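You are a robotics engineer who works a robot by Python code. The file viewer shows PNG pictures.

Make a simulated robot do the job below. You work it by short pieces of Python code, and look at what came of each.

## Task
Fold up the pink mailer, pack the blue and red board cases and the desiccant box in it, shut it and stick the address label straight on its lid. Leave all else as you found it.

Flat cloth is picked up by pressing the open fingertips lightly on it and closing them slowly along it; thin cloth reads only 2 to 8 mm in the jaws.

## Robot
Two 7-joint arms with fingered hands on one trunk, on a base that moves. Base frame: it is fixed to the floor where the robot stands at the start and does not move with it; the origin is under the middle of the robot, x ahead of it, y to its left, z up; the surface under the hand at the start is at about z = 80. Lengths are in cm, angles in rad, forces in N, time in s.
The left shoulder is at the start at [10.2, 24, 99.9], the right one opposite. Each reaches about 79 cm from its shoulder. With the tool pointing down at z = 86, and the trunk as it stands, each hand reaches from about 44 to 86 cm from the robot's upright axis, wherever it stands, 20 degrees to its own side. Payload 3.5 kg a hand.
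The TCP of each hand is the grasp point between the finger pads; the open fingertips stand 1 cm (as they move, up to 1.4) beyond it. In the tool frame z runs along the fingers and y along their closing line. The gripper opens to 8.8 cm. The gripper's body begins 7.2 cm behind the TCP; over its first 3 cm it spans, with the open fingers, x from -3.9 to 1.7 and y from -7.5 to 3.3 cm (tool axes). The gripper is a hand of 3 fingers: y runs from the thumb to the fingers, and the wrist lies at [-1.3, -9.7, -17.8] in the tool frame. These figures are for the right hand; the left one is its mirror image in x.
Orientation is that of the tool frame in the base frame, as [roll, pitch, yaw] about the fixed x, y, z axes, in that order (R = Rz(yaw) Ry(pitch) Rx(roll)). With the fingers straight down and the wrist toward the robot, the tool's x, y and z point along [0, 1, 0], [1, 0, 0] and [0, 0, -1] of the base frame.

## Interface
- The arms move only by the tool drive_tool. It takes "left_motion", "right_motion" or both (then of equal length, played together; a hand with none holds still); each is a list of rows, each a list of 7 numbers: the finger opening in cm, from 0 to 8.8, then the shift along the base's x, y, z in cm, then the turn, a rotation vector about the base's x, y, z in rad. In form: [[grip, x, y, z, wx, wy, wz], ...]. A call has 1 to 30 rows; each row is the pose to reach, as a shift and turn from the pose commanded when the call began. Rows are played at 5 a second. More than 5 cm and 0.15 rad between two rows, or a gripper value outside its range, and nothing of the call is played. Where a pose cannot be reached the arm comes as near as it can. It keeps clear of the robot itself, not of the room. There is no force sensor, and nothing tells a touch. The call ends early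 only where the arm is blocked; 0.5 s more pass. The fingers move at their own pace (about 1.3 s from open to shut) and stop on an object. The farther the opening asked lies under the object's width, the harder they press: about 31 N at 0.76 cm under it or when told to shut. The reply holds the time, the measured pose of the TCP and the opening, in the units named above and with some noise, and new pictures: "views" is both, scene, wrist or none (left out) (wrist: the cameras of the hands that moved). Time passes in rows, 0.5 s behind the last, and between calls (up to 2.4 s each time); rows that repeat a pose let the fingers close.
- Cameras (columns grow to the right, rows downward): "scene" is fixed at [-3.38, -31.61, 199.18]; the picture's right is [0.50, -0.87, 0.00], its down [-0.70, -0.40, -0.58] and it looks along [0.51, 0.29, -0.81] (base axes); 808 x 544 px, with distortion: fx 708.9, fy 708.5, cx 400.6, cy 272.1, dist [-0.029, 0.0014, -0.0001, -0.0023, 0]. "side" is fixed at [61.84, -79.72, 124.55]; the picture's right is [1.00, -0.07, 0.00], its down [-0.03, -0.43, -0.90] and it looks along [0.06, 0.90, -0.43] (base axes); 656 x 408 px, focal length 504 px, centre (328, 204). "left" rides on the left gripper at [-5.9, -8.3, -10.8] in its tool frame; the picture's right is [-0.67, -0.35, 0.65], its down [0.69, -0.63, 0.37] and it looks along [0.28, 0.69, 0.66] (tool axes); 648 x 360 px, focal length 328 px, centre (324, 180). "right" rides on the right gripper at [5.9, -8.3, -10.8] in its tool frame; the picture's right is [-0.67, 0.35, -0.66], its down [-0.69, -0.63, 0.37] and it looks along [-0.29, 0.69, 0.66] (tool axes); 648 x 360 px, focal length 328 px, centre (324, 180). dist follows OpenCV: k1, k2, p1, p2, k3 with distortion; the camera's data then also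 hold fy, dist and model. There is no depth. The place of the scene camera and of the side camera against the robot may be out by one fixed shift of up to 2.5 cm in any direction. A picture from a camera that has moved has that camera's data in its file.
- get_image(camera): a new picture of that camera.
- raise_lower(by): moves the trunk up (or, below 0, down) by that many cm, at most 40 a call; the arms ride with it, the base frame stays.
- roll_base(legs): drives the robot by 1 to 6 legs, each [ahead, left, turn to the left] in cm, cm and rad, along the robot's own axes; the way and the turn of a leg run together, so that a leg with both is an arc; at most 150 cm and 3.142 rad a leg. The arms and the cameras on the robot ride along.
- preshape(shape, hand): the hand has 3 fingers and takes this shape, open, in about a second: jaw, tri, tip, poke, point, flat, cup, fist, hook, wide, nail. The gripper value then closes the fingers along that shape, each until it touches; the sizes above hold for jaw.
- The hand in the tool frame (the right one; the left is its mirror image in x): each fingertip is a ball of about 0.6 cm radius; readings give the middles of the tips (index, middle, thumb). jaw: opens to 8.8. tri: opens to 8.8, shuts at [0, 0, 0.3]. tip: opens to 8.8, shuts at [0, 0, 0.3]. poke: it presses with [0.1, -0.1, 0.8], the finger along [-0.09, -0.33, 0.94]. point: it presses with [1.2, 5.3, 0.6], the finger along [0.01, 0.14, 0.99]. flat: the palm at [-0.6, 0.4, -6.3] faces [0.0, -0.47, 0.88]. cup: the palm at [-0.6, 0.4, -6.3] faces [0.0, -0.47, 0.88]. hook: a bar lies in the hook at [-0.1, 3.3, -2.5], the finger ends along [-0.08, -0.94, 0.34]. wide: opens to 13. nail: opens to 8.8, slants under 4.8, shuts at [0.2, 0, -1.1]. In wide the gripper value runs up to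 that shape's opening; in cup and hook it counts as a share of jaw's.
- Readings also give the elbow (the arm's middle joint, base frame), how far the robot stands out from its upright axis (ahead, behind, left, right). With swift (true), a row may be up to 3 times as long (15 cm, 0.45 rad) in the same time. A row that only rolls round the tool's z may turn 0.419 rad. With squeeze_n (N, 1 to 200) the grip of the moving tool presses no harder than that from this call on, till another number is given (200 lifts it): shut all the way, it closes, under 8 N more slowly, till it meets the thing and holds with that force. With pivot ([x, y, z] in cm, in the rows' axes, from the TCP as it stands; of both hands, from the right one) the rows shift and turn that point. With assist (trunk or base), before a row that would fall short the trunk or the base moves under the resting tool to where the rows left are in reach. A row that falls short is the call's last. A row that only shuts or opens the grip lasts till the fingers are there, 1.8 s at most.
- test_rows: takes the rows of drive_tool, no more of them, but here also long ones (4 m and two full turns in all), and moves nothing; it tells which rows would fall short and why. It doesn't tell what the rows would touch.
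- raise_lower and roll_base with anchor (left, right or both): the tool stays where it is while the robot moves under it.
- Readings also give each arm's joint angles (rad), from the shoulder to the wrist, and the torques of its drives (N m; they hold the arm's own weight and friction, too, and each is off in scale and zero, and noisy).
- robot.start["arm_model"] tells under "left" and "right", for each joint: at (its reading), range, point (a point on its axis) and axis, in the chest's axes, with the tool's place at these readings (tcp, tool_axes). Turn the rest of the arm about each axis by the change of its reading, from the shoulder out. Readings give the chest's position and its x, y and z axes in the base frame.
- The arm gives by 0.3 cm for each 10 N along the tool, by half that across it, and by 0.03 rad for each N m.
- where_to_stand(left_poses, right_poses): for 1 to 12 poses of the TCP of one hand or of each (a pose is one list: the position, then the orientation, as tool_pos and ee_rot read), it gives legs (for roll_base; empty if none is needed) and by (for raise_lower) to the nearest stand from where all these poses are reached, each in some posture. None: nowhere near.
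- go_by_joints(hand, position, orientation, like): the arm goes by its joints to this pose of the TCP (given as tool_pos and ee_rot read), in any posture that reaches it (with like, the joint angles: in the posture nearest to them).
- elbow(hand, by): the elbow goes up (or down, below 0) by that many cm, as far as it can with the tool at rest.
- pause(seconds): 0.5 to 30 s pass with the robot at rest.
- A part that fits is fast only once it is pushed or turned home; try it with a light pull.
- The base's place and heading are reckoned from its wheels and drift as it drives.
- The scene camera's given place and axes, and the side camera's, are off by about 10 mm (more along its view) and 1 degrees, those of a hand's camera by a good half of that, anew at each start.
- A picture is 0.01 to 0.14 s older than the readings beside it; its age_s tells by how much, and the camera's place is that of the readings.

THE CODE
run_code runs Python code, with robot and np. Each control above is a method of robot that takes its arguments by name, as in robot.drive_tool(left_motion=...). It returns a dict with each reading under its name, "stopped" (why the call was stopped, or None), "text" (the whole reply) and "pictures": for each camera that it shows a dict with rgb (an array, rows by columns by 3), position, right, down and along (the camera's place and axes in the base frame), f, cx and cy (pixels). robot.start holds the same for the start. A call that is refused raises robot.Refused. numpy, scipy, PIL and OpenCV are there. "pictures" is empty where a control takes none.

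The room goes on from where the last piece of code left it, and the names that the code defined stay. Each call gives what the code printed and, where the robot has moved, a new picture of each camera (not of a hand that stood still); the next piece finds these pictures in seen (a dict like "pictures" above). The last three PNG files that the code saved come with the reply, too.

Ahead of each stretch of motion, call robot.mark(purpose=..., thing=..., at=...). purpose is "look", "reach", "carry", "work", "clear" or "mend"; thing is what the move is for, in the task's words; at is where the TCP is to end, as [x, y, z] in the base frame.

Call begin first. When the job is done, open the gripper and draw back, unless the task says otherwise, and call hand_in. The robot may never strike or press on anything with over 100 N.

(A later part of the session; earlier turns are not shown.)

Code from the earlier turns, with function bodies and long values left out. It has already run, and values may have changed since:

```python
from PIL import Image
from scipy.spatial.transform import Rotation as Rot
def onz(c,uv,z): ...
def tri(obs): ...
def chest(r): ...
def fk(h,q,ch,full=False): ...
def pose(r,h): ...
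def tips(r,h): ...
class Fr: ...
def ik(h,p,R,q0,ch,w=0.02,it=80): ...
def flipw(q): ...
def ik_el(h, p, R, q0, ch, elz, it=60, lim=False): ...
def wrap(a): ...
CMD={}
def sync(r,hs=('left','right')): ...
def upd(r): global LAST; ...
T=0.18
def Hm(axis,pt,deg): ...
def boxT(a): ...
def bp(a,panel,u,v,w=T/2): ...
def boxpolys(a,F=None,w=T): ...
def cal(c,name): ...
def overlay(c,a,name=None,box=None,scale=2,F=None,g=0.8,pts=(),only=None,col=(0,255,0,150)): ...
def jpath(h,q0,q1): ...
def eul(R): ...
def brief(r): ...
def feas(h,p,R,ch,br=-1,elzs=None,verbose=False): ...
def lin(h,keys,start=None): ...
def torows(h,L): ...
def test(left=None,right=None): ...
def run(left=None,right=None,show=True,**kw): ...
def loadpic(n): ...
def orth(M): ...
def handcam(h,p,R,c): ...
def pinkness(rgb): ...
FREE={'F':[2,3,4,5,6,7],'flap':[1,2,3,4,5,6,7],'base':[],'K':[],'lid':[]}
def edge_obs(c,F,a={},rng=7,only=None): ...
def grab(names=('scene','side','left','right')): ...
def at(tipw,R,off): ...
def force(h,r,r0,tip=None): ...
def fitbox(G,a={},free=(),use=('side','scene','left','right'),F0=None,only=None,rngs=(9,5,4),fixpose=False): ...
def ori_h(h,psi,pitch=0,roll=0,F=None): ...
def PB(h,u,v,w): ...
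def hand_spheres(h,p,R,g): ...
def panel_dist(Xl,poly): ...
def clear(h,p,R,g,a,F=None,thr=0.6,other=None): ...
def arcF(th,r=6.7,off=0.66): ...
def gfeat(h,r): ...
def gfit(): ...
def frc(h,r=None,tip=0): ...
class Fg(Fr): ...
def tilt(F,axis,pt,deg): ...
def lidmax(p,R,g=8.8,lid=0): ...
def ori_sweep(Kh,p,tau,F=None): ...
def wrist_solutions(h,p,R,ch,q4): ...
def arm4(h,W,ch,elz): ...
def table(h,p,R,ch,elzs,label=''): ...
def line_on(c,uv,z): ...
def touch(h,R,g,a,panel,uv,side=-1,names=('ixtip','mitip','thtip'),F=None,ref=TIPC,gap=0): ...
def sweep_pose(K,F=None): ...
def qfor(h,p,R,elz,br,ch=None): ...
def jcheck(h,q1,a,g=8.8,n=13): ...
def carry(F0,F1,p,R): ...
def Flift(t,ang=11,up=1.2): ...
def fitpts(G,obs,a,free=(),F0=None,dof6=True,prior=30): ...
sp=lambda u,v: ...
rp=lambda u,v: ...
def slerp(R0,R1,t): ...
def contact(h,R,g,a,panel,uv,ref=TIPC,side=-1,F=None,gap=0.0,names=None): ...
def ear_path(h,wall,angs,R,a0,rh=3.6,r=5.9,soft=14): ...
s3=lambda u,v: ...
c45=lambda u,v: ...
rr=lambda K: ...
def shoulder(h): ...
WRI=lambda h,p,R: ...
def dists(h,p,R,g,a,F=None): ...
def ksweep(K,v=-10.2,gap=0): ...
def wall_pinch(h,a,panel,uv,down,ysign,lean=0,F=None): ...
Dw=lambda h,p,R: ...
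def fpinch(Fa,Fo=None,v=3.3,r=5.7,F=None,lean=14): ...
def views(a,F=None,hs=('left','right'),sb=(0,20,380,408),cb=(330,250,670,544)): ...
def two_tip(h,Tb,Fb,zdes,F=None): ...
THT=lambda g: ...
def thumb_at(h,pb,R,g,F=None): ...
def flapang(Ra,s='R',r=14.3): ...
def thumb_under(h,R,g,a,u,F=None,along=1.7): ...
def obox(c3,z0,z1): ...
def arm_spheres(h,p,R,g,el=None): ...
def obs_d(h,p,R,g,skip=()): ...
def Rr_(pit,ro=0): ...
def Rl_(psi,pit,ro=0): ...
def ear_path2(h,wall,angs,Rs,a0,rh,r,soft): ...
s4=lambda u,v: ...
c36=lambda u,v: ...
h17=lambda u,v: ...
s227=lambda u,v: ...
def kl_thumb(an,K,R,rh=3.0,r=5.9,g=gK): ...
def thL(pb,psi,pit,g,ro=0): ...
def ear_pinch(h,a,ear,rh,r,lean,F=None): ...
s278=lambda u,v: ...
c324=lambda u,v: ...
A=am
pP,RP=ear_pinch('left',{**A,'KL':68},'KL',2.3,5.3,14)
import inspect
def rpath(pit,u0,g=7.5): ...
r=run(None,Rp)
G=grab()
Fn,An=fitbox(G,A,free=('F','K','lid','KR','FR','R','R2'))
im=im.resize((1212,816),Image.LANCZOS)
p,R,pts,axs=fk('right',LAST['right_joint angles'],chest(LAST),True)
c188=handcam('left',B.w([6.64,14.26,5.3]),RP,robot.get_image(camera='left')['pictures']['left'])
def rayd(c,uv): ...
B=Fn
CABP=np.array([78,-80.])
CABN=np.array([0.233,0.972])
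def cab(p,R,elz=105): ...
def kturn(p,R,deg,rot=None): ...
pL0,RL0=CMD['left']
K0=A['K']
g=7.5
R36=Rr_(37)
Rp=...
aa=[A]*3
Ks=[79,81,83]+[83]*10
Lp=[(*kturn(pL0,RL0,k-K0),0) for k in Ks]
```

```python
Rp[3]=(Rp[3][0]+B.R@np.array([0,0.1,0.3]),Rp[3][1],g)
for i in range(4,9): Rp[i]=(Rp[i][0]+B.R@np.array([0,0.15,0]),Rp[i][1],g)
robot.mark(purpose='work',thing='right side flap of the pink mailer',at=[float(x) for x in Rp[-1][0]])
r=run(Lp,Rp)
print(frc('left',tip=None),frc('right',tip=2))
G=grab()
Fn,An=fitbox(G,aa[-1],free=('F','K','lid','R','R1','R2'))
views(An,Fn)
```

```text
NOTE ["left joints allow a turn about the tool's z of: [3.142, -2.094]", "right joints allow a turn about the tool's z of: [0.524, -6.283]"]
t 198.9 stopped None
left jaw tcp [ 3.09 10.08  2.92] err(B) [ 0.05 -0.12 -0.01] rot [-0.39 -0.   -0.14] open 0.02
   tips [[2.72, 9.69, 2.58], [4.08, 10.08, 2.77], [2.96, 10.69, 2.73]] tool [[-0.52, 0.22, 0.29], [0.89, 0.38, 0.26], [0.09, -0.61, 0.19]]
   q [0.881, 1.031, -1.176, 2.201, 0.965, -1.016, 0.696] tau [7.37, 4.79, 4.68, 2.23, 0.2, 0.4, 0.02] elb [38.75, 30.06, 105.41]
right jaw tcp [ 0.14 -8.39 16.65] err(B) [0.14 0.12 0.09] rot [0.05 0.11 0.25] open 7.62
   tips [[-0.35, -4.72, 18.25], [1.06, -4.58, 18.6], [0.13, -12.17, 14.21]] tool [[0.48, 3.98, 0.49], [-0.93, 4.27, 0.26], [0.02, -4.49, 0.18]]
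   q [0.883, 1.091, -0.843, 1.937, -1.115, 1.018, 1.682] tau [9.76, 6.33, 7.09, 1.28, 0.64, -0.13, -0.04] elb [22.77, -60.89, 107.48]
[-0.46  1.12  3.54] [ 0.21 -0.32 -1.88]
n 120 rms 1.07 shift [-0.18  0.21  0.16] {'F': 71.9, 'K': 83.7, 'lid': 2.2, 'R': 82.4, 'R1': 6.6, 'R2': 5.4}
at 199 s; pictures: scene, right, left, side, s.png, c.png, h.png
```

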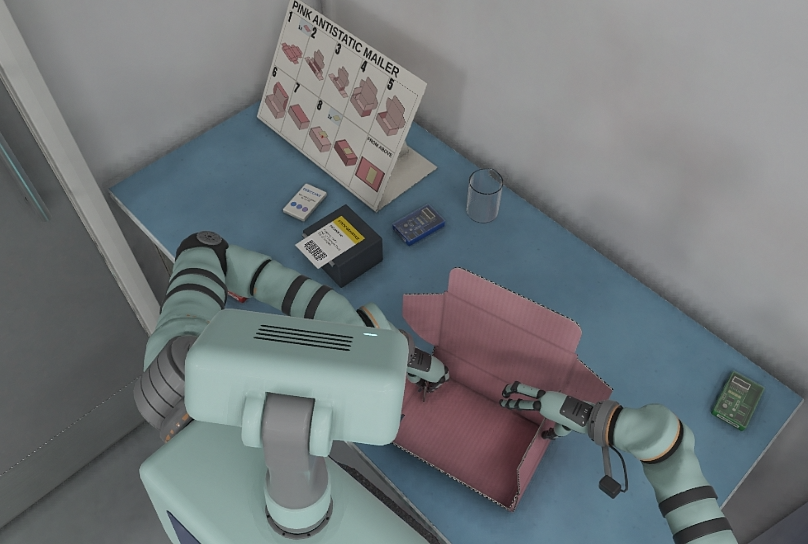

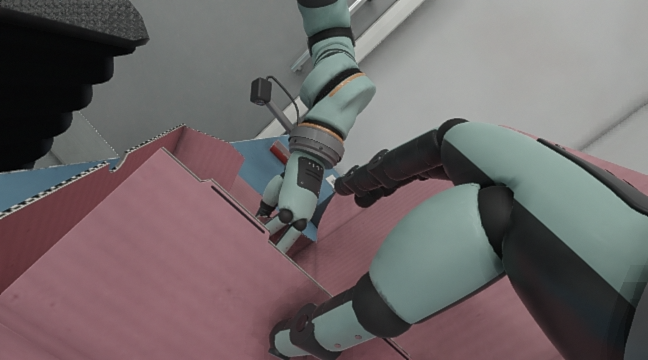

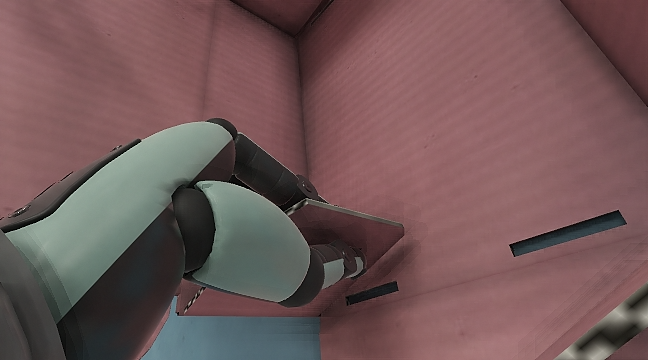

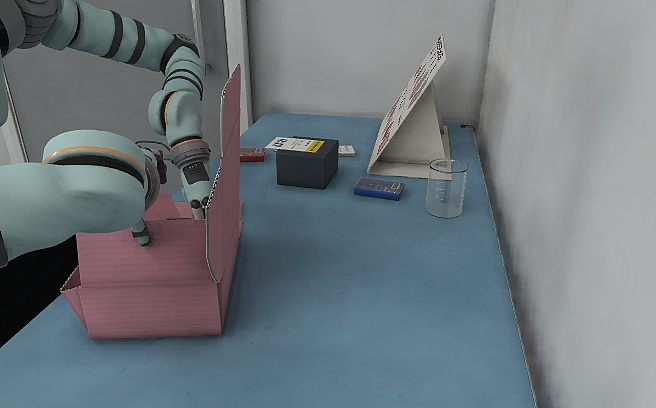

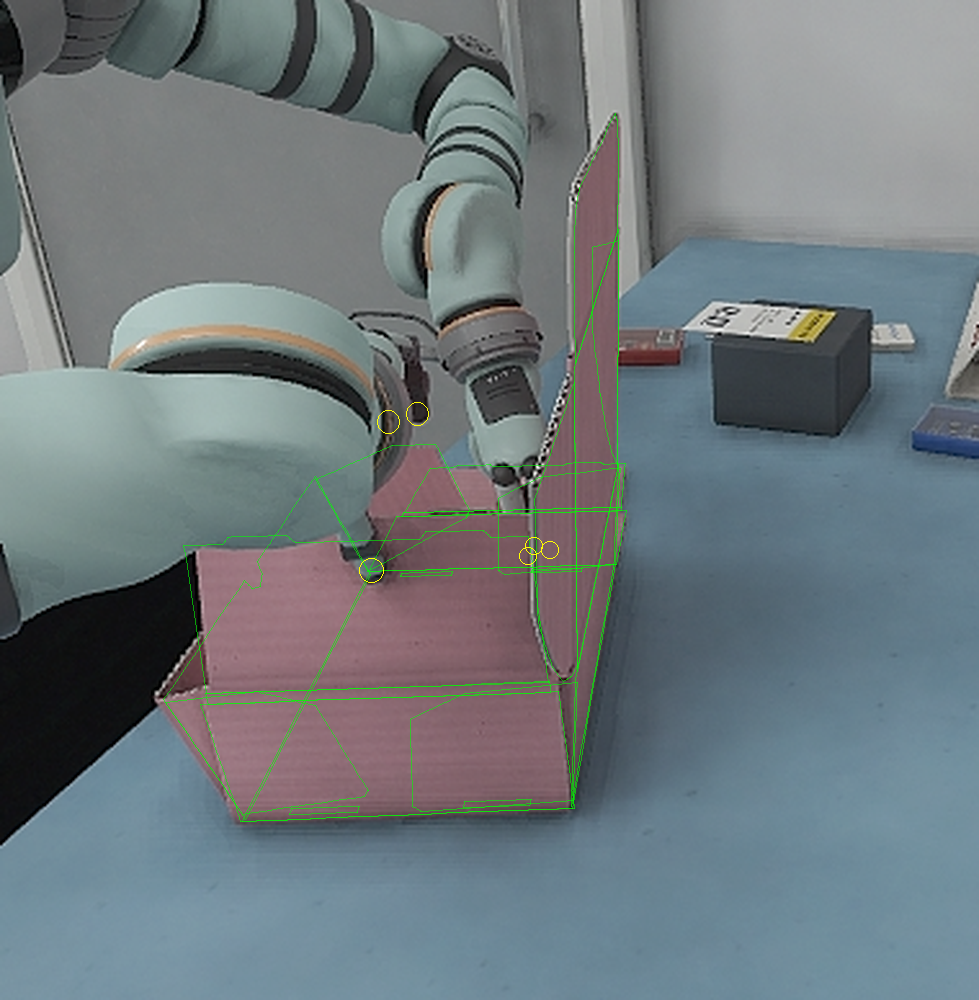

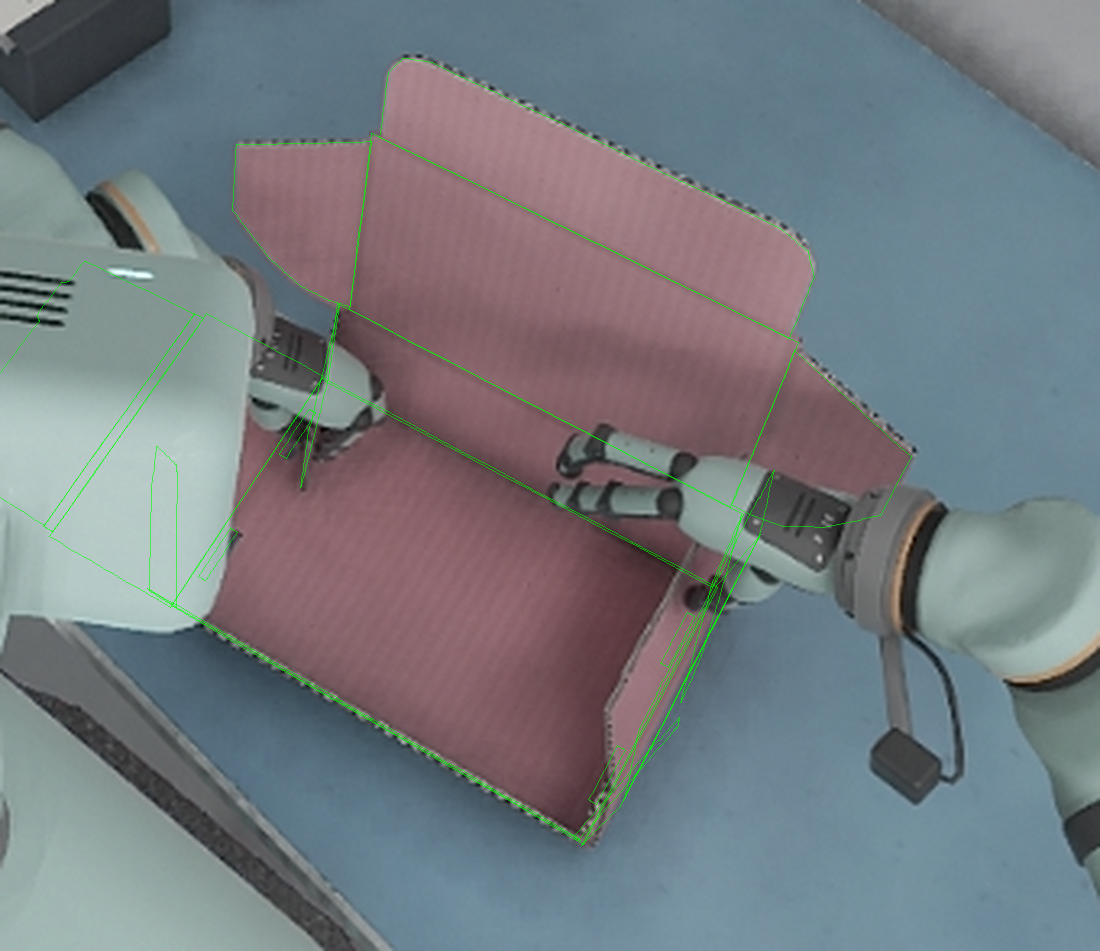

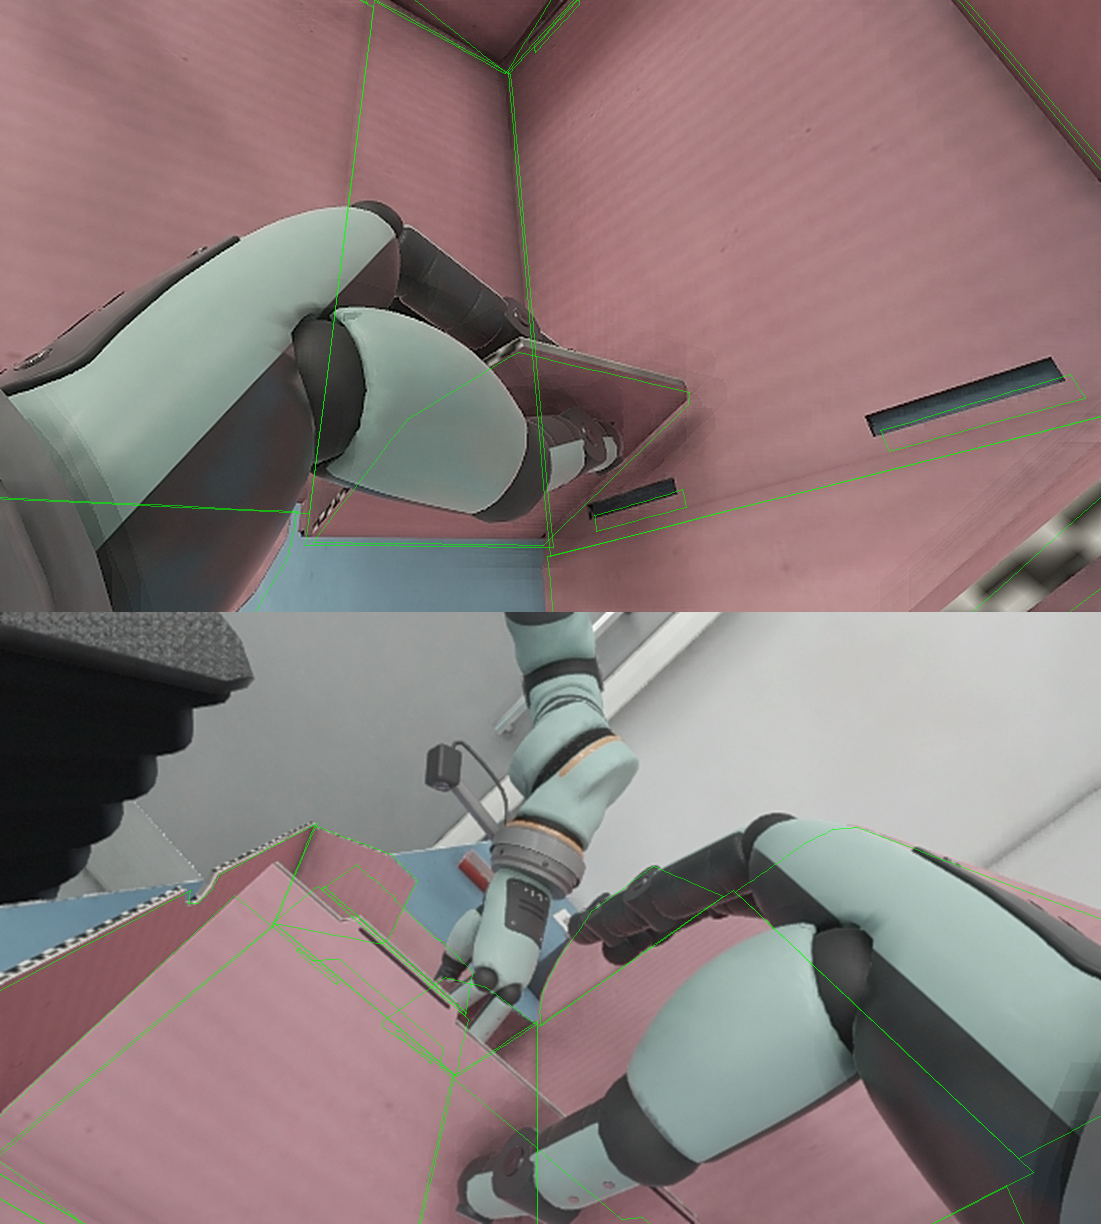

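```python
print(FREE)
obs=[('right','R2',(-7.45,-28.2),(163,148)),('right','R2',(-5.5,-28.55),(213,179)),('right','R2',(-3,-28.55),(267,225)),
('side','R2',(-7.45,-28.2),(196*0.388,20+547*0.388)),('side','R',(-8.15,-20.15),(202*0.388,20+702*0.388)),('side','R',(8.15,-20.15),(558*0.388,20+682*0.388))]
a0={**A,'K':83.5,'R':80,'R1':13,'R2':11,'FR':88,'KR':88}
Fn,An=fitbox(G,a0,free=('F','K','lid','R','R1','R2','WR'),rngs=(14,9,5,4))
views(An,Fn,sb=(40,180,300,360))
```

```text
{'F': [2, 3, 4, 5, 6, 7], 'flap': [1, 2, 3, 4, 5, 6, 7], 'base': [], 'K': [], 'lid': [], 'FL': [2, 3, 4], 'KL': [2, 3, 4], 'L': [], 'L1': [], 'L2': [1, 2, 6, 10, 11], 'WL': [4, 5], 'FR': [2, 3, 4], 'KR': [2, 3, 4], 'R': [], 'R1': [], 'R2': [1, 2, 6, 10, 11], 'WR': [4, 5]}
n 112 rms 0.71 shift [-0.15  0.16  0.2 ] {'F': 71.8, 'K': 84.4, 'lid': 1.4, 'R': 78.4, 'R1': 12.6, 'R2': 10.6, 'WR': 5.1}
at 199 s; pictures: s.png, c.png, h.png
```

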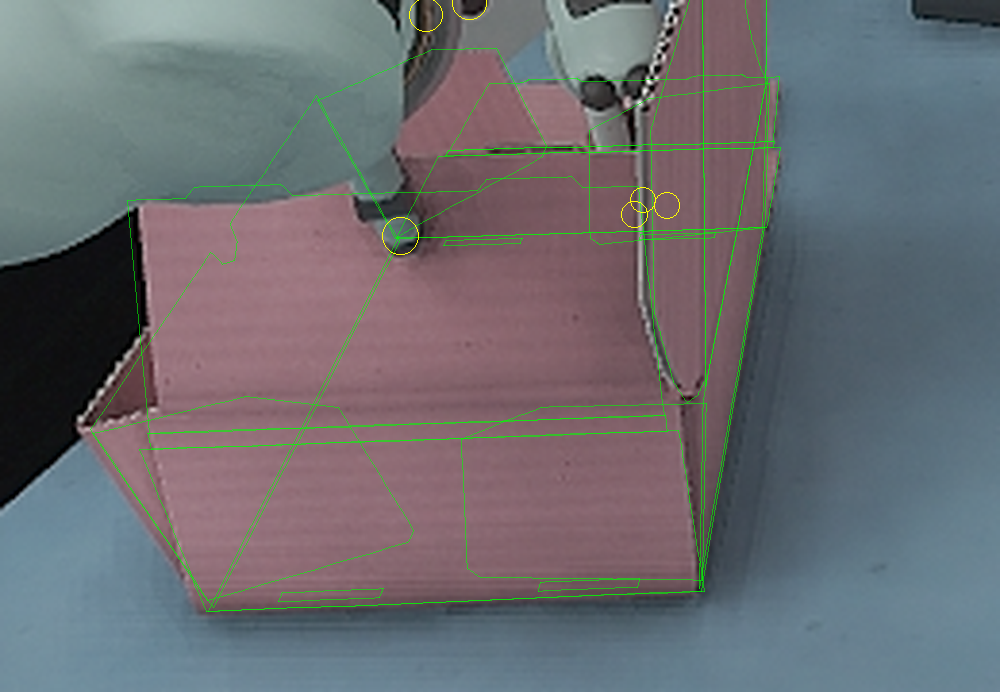

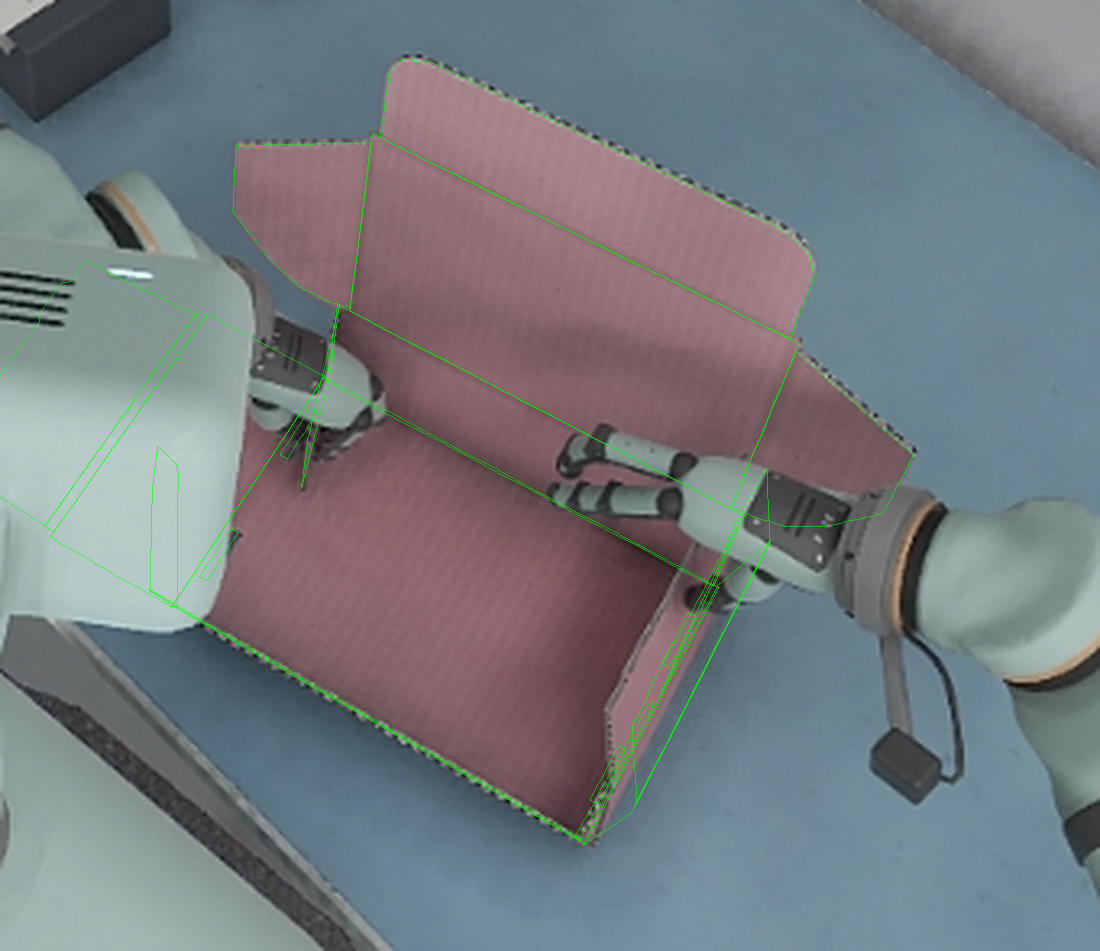

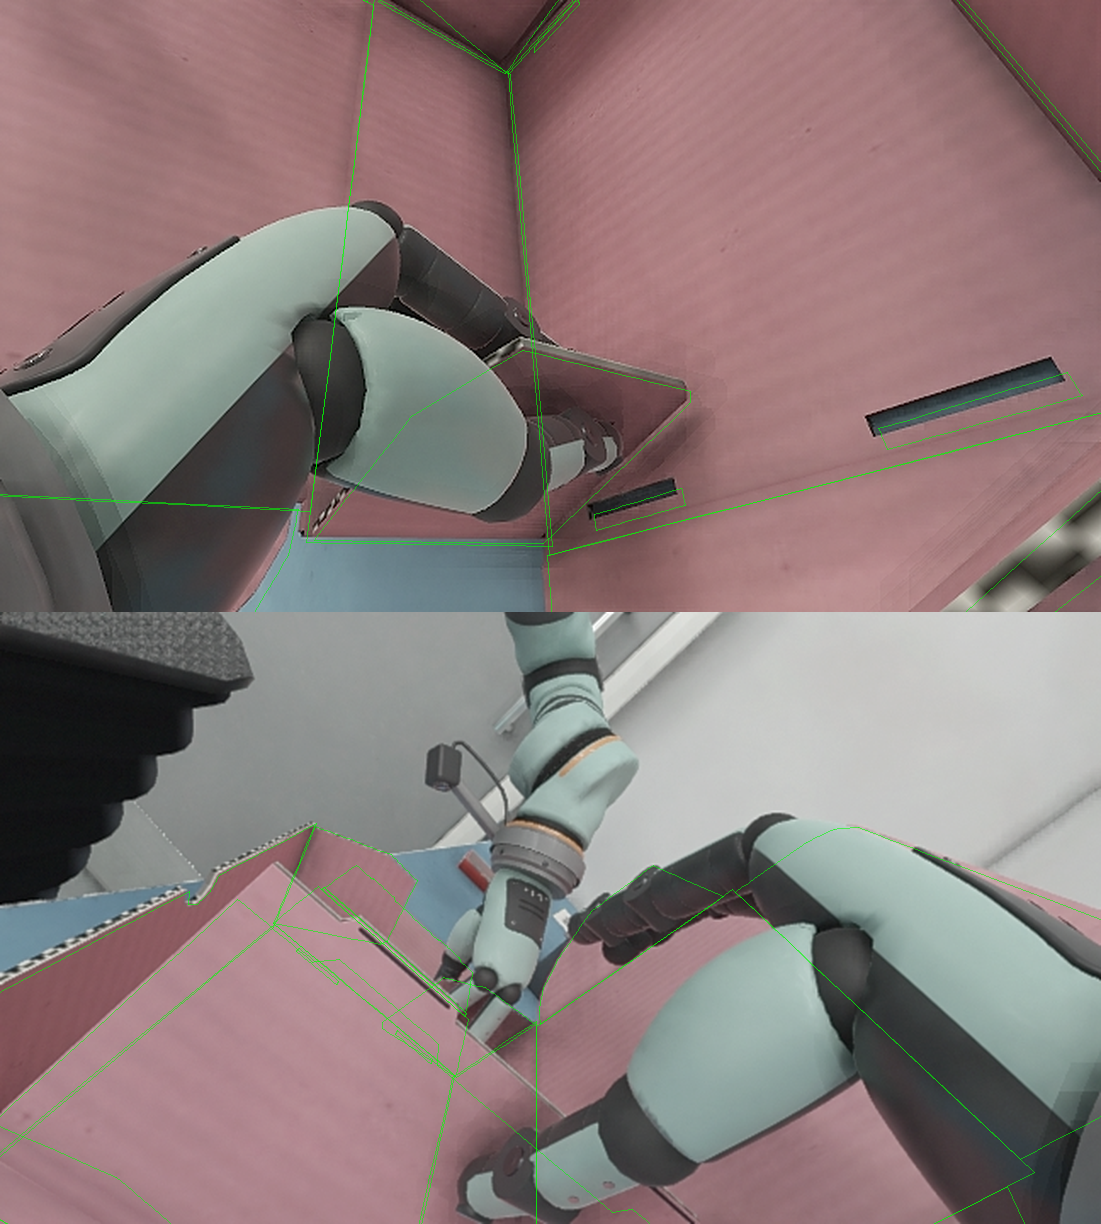

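```python
obs=[('right','R2',(-7.45,-28.2),(163,148)),('right','R2',(-5.5,-28.55),(213,179)),('right','R2',(-3,-28.55),(267,225)),
('side','R1',(-7.8,-20.45),(81.1,286.6)),('side','R',(-8.15,-12.3),(93.3,338.0)),('side','R',(8.15,-12.3),(222.5,333.0)),('side','F',(-15.7,-12.05),(60.8,291.3)),
('scene','R2',(-7.45,-28.2),(517.9,470.1)),('right','F',(-15.7,12.05),(185,125))]
a0={**An,'R':87,'R1':8,'R2':8}
Fn,An=fitpts(G,obs,a0,free=('R','R1','R2','F'),dof6=False)
views(An,Fn,sb=(40,180,300,360),cb=(420,330,640,544))
print(clear('right',*pose(LAST,'right'),7.6,An,F=Fn,thr=1))
```

```text
pose [-0.22  0.34  0.   -0.    0.   -0.21] {'R': 87.7, 'R1': 7.3, 'R2': 5.9, 'F': 69.6} res [0.8 1.  1.  1.2 0.3 0.5 0.2 2.2 0.9]
['R2:thtip 0.19']
at 199 s; pictures: s.png, c.png, h.png
```

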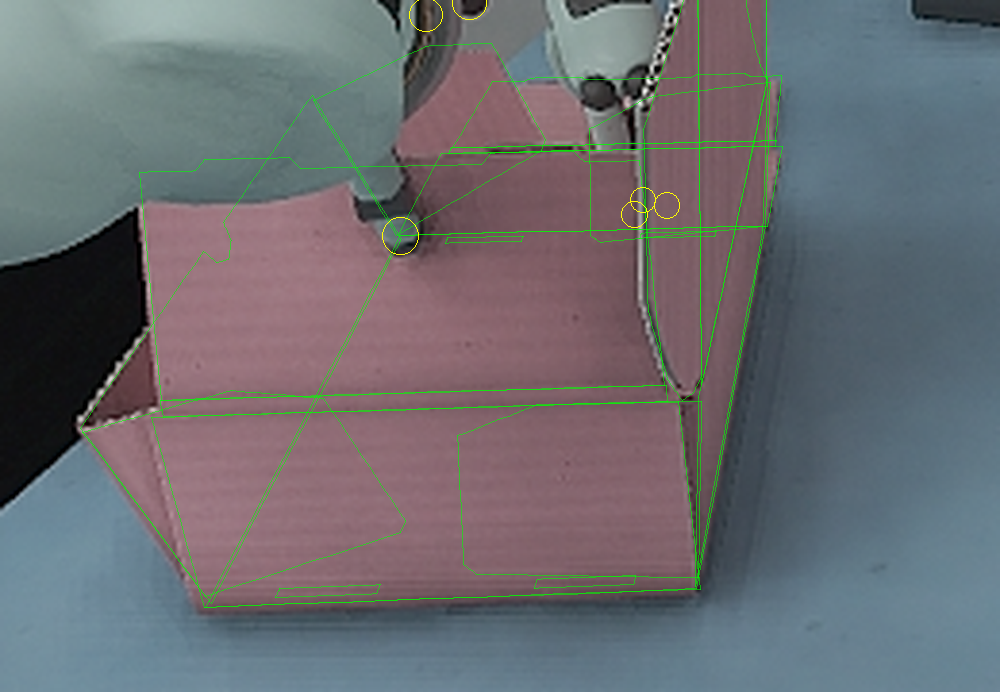

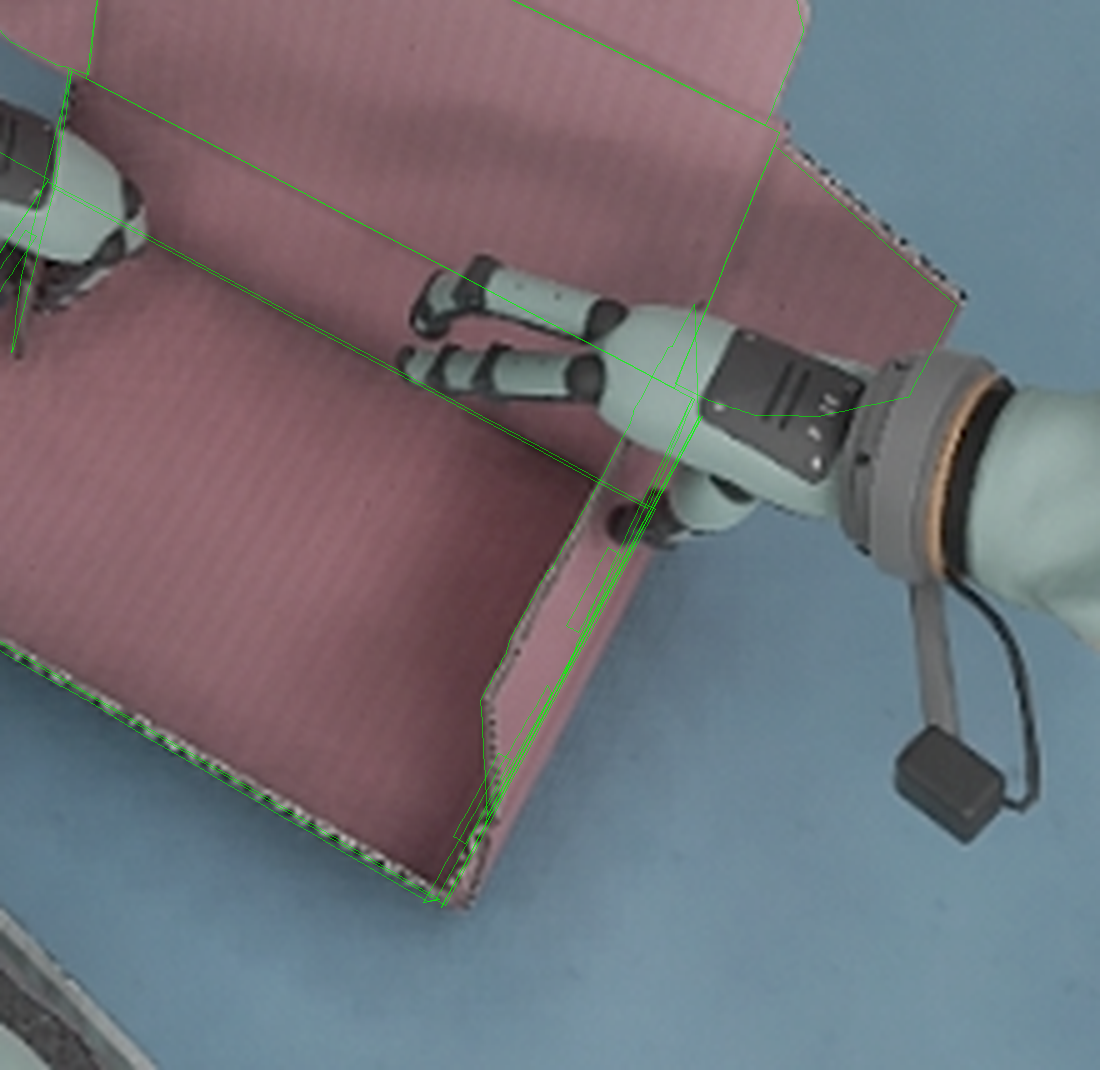

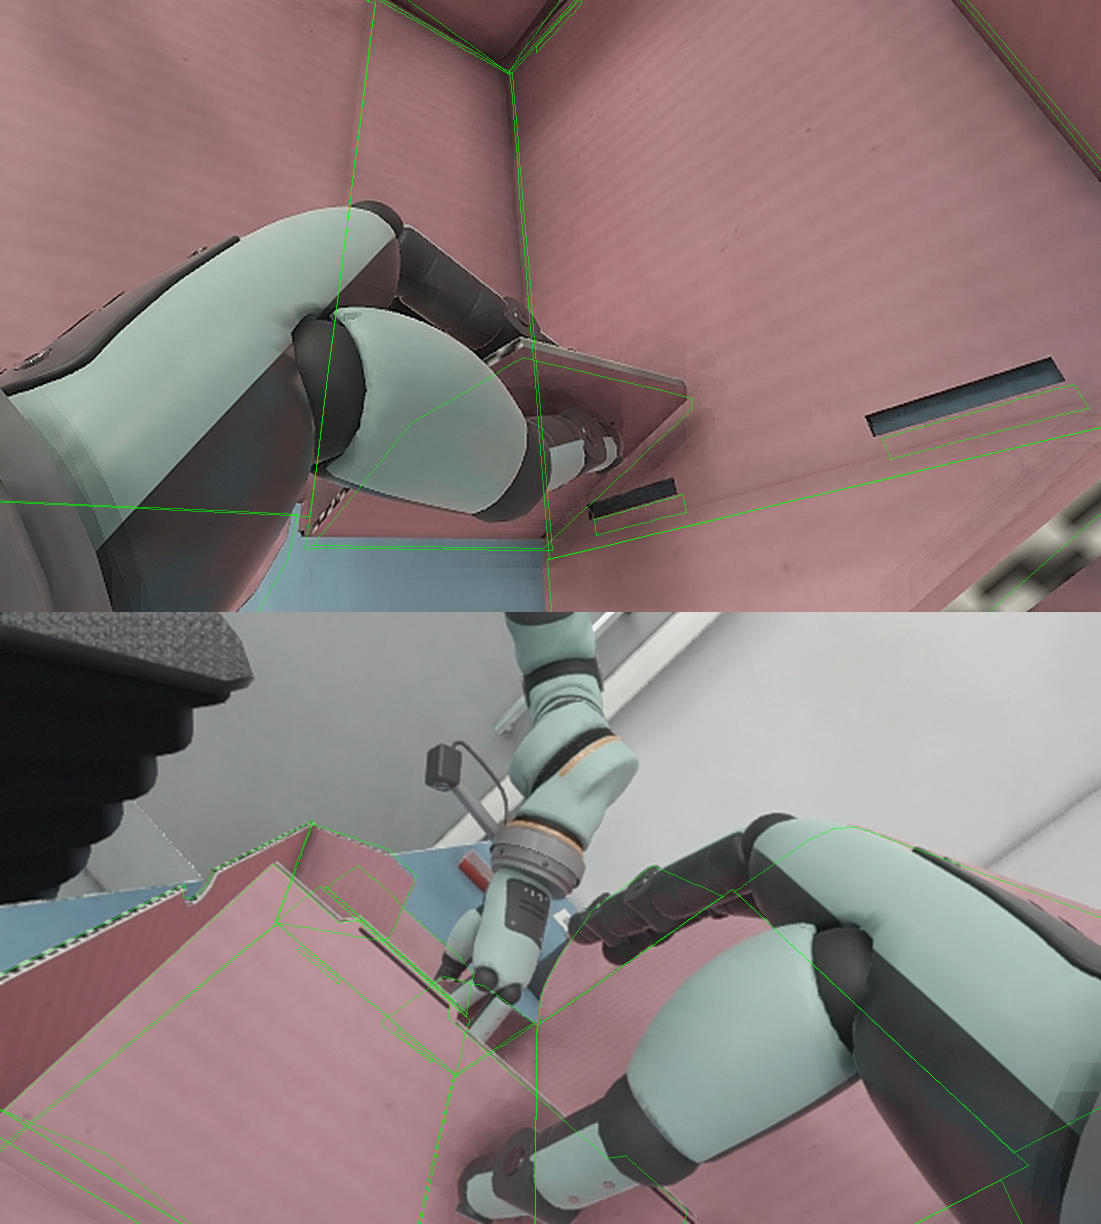

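```python
B=Fr(B.o+B.R@np.array([-0.1,0.15,0]),B.yaw)
A.update({'F':70,'K':84,'lid':1.5,'R':87.5,'R1':7,'R2':6,'FR':88,'KR':88,'WR':5})
def roll_a(al,**kw): return {**A,'R':90,'R1':al/2,'R2':al/2,'K':91,'lid':0,'FR':90,'KR':90,**kw}
def on_inner(a,u,rp,s=-1,rad=0.63): return bp(a,'R2' if s<0 else 'L2',u,s*(20.75+rp),-rad)
print('thumb now',B.l(tips(LAST,'right')[2]),'model',on_inner(A,0.2,5.6))
g=7.5; pL0,RL0=CMD['left']; Rp=[]; Lp=[]; aa=[]
for al,u,rp,psi,pit,dk,dz in [(13,-0.2,5.6,90,28,3.5,0),(15,-0.8,5.6,90,25,7,0),(18,-1.8,5.6,92,21,7,.35),(23,-3.3,5.5,95,17,7,.65),(30,-4.8,5.3,99,13,7,.65),(39,-5.7,5.0,104,8,7,.65),(49,-6,4.7,110,3,7,.65),(58,-6,4.5,116,-2,7,.65),(66,-6,4.4,122,-6,7,.65)]:
    a=roll_a(al,R=min(90,88+al/10-1),K=84+dk); R=ori_h('right',psi,pit); p=thumb_at('right',on_inner(a,u,rp),R,g)
    pl,Rl=kturn(pL0,RL0,dk); Rp.append((p,R,g)); Lp.append((pl-[0,0,dz],Rl,0)); aa.append(a)
for (p,R,g_),a,l in zip(Rp,aa,Lp):
    print(round(a['R1']*2),B.l(p).round(1),B.l(p+R@THT(g)).round(1),Dw('right',p,R),clear('right',p,R,g,a,thr=1.0,other=l),'|',B.l(l[0]).round(1),clear('left',*l,a,thr=0.8))
# hook poses to follow
hk=[]
for al,rp,Fb,Fa in [(66,4.4,(-11.5,-2.3,8.8),70),(66,4.4,(-12.6,-4.2,7.6),70),(68,4.3,(-12.5,-4.0,6.4),70),(74,4.2,(-11.3,-2.4,6.2),77),(82,4.1,(-10.2,-1.2,6.2),84),(90,4.0,(-9.5,-0.6,6.2),89)]:
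    a=roll_a(al,F=Fa); Tb=on_inner(a,-6,rp); Fb=np.array(Fb); Fb=Tb+(Fb-Tb)/np.linalg.norm(Fb-Tb)*8.7
    p,R,g2=two_tip('right',Tb,Fb,(0,0,-1)); hk.append((p,R,g))
    print('hook',al,Tb.round(1),Fb.round(1),Dw('right',p,R),clear('right',p,R,g,a,thr=1.0,other=Lp[-1]))
test(Lp,Rp+hk)
```

```text
thumb now [  0.23 -12.32  14.21] model [  0.2  -12.28  14.17]
13 [-0.2 -8.4 16.3] [ -0.2 -12.1  14.2] 37.9 ['R2:thtip -0.02'] | [ 3.  10.1  2.6] ['KL:thtip -0.35']
15 [-0.8 -8.  16.1] [ -0.8 -11.8  14.1] 37.0 ['R2:thtip -0.02'] | [ 2.8 10.1  2.3] ['KL:thtip -0.35']
18 [-1.9 -7.5 15.8] [ -1.8 -11.5  14.1] 36.1 ['R2:thtip -0.02'] | [ 2.8 10.1  2. ] ['base:thtip 0.80', 'KL:thtip -0.34']
23 [-3.7 -6.8 15.3] [ -3.3 -10.9  13.9] 34.9 ['R2:thtip -0.02'] | [ 2.8 10.1  1.7] ['table:thtip 0.68', 'base:thtip 0.50', 'KL:thtip -0.34']
30 [-5.5 -6.  14.6] [ -4.8 -10.1  13.5] 33.8 ['R2:thtip -0.02'] | [ 2.8 10.1  1.7] ['table:thtip 0.68', 'base:thtip 0.50', 'KL:thtip -0.34']
39 [-6.7 -5.4 13.6] [-5.7 -9.5 12.8] 33.4 ['R2:thtip -0.02'] | [ 2.8 10.1  1.7] ['table:thtip 0.68', 'base:thtip 0.50', 'KL:thtip -0.34']
49 [-7.5 -4.9 12.5] [-6.  -9.  12.1] 33.6 ['R2:thtip -0.02'] | [ 2.8 10.1  1.7] ['table:thtip 0.68', 'base:thtip 0.50', 'KL:thtip -0.34']
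58 [-7.9 -4.7 11.5] [-6.  -8.6 11.5] 33.9 ['R2:thtip -0.02'] | [ 2.8 10.1  1.7] ['table:thtip 0.68', 'base:thtip 0.50', 'KL:thtip -0.34']
66 [-8.3 -4.6 10.6] [-6.  -8.2 10.9] 34.0 ['R2:thtip -0.02'] | [ 2.8 10.1  1.7] ['table:thtip 0.68', 'base:thtip 0.50', 'KL:thtip -0.34']
hook 66 [-6.  -8.2 10.9] [-11.7  -2.1   8.7] 33.2 ['F:mitip 0.88', 'R2:thtip 0.08']
hook 66 [-6.  -8.2 10.9] [-12.8  -4.1   7.5] 31.6 ['R2:thtip 0.08']
hook 68 [-6.  -8.2 10.7] [-12.4  -4.1   6.5] 30.8 ['F:mitip 0.79', 'R2:thtip 0.07']
hook 74 [-6.  -8.1 10.3] [-11.3  -2.5   6.2] 32.1 ['F:mitip 0.51', 'R2:thtip 0.06']
hook 82 [-6.  -7.9  9.7] [-10.2  -1.2   6.2] 33.1 ['F:mitip 0.19', 'R2:thtip 0.07']
hook 90 [-6.  -7.9  9.1] [-9.6 -0.5  6.2] 33.5 ['F:mitip 0.03', 'R2:thtip 0.08']
every row is in reach
left fingertips at the last pose, as now bent (base frame): [[47.0, -7.3, 81.2], [48.3, -6.9, 81.6], [47.2, -6.3, 81.4]]
right fingertips at the last pose, as now bent (base frame): [[34.5, -17.8, 86.1], [35.7, -16.9, 86.2], [38.3, -24.7, 89.3]]
at 199 s; pictures: scene, side
```

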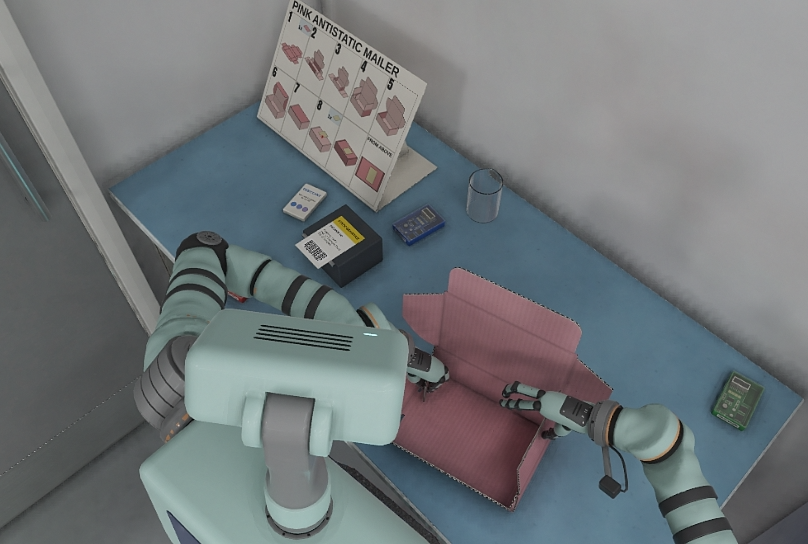

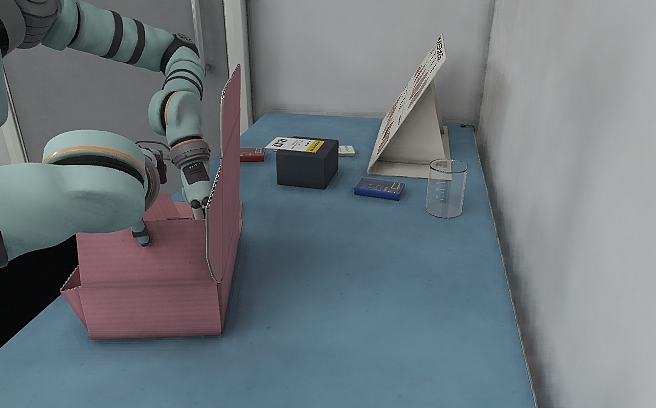

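```python
robot.mark(purpose='work',thing='right inner wall of the pink mailer',at=[float(x) for x in Rp[-1][0]])
r=run(Lp,Rp)
print(frc('left',tip=None),frc('right',tip=2))
G=grab()
views(aa[-1],sb=(20,150,320,380),cb=(380,300,640,544))
```

```text
NOTE ["left joints allow a turn about the tool's z of: [3.491, -1.745]", "right joints allow a turn about the tool's z of: [1.047, -4.014]"]
t 201.2 stopped None
left jaw tcp [2.62 9.83 2.23] err(B) [-0.2  -0.22  0.57] rot [-0.3  -0.18 -0.08] open 0.02
   tips [[2.3, 9.44, 1.84], [3.86, 9.9, 2.33], [2.67, 10.5, 2.01]] tool [[-0.52, 0.22, 0.29], [1.16, 0.41, 0.2], [0.25, -0.61, 0.25]]
   q [0.791, 1.0, -1.162, 2.246, 0.747, -1.073, 0.756] tau [2.99, 5.63, 0.43, -0.75, 0.74, -0.44, -0.01] elb [37.39, 30.53, 103.1]
right jaw tcp [-8.15 -4.63 10.73] err(B) [ 0.12 -0.02  0.14] rot [-0.56 -0.28  0.23] open 7.81
   tips [[-10.64, -1.59, 9.79], [-9.61, -0.57, 9.98], [-5.87, -8.39, 10.9]] tool [[0.48, 3.98, 0.49], [-0.93, 4.27, 0.26], [0.08, -4.39, 0.34]]
   q [1.365, 0.89, -1.346, 2.145, -1.723, 1.269, 1.92] tau [10.01, 2.5, 5.43, 0.78, 0.51, -0.01, 0.05] elb [32.62, -54.4, 113.61]
[-3.21  0.48 16.62] [ 1.98 -0.67  1.58]
at 201 s; pictures: scene, right, left, side, s.png, c.png, h.png
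```

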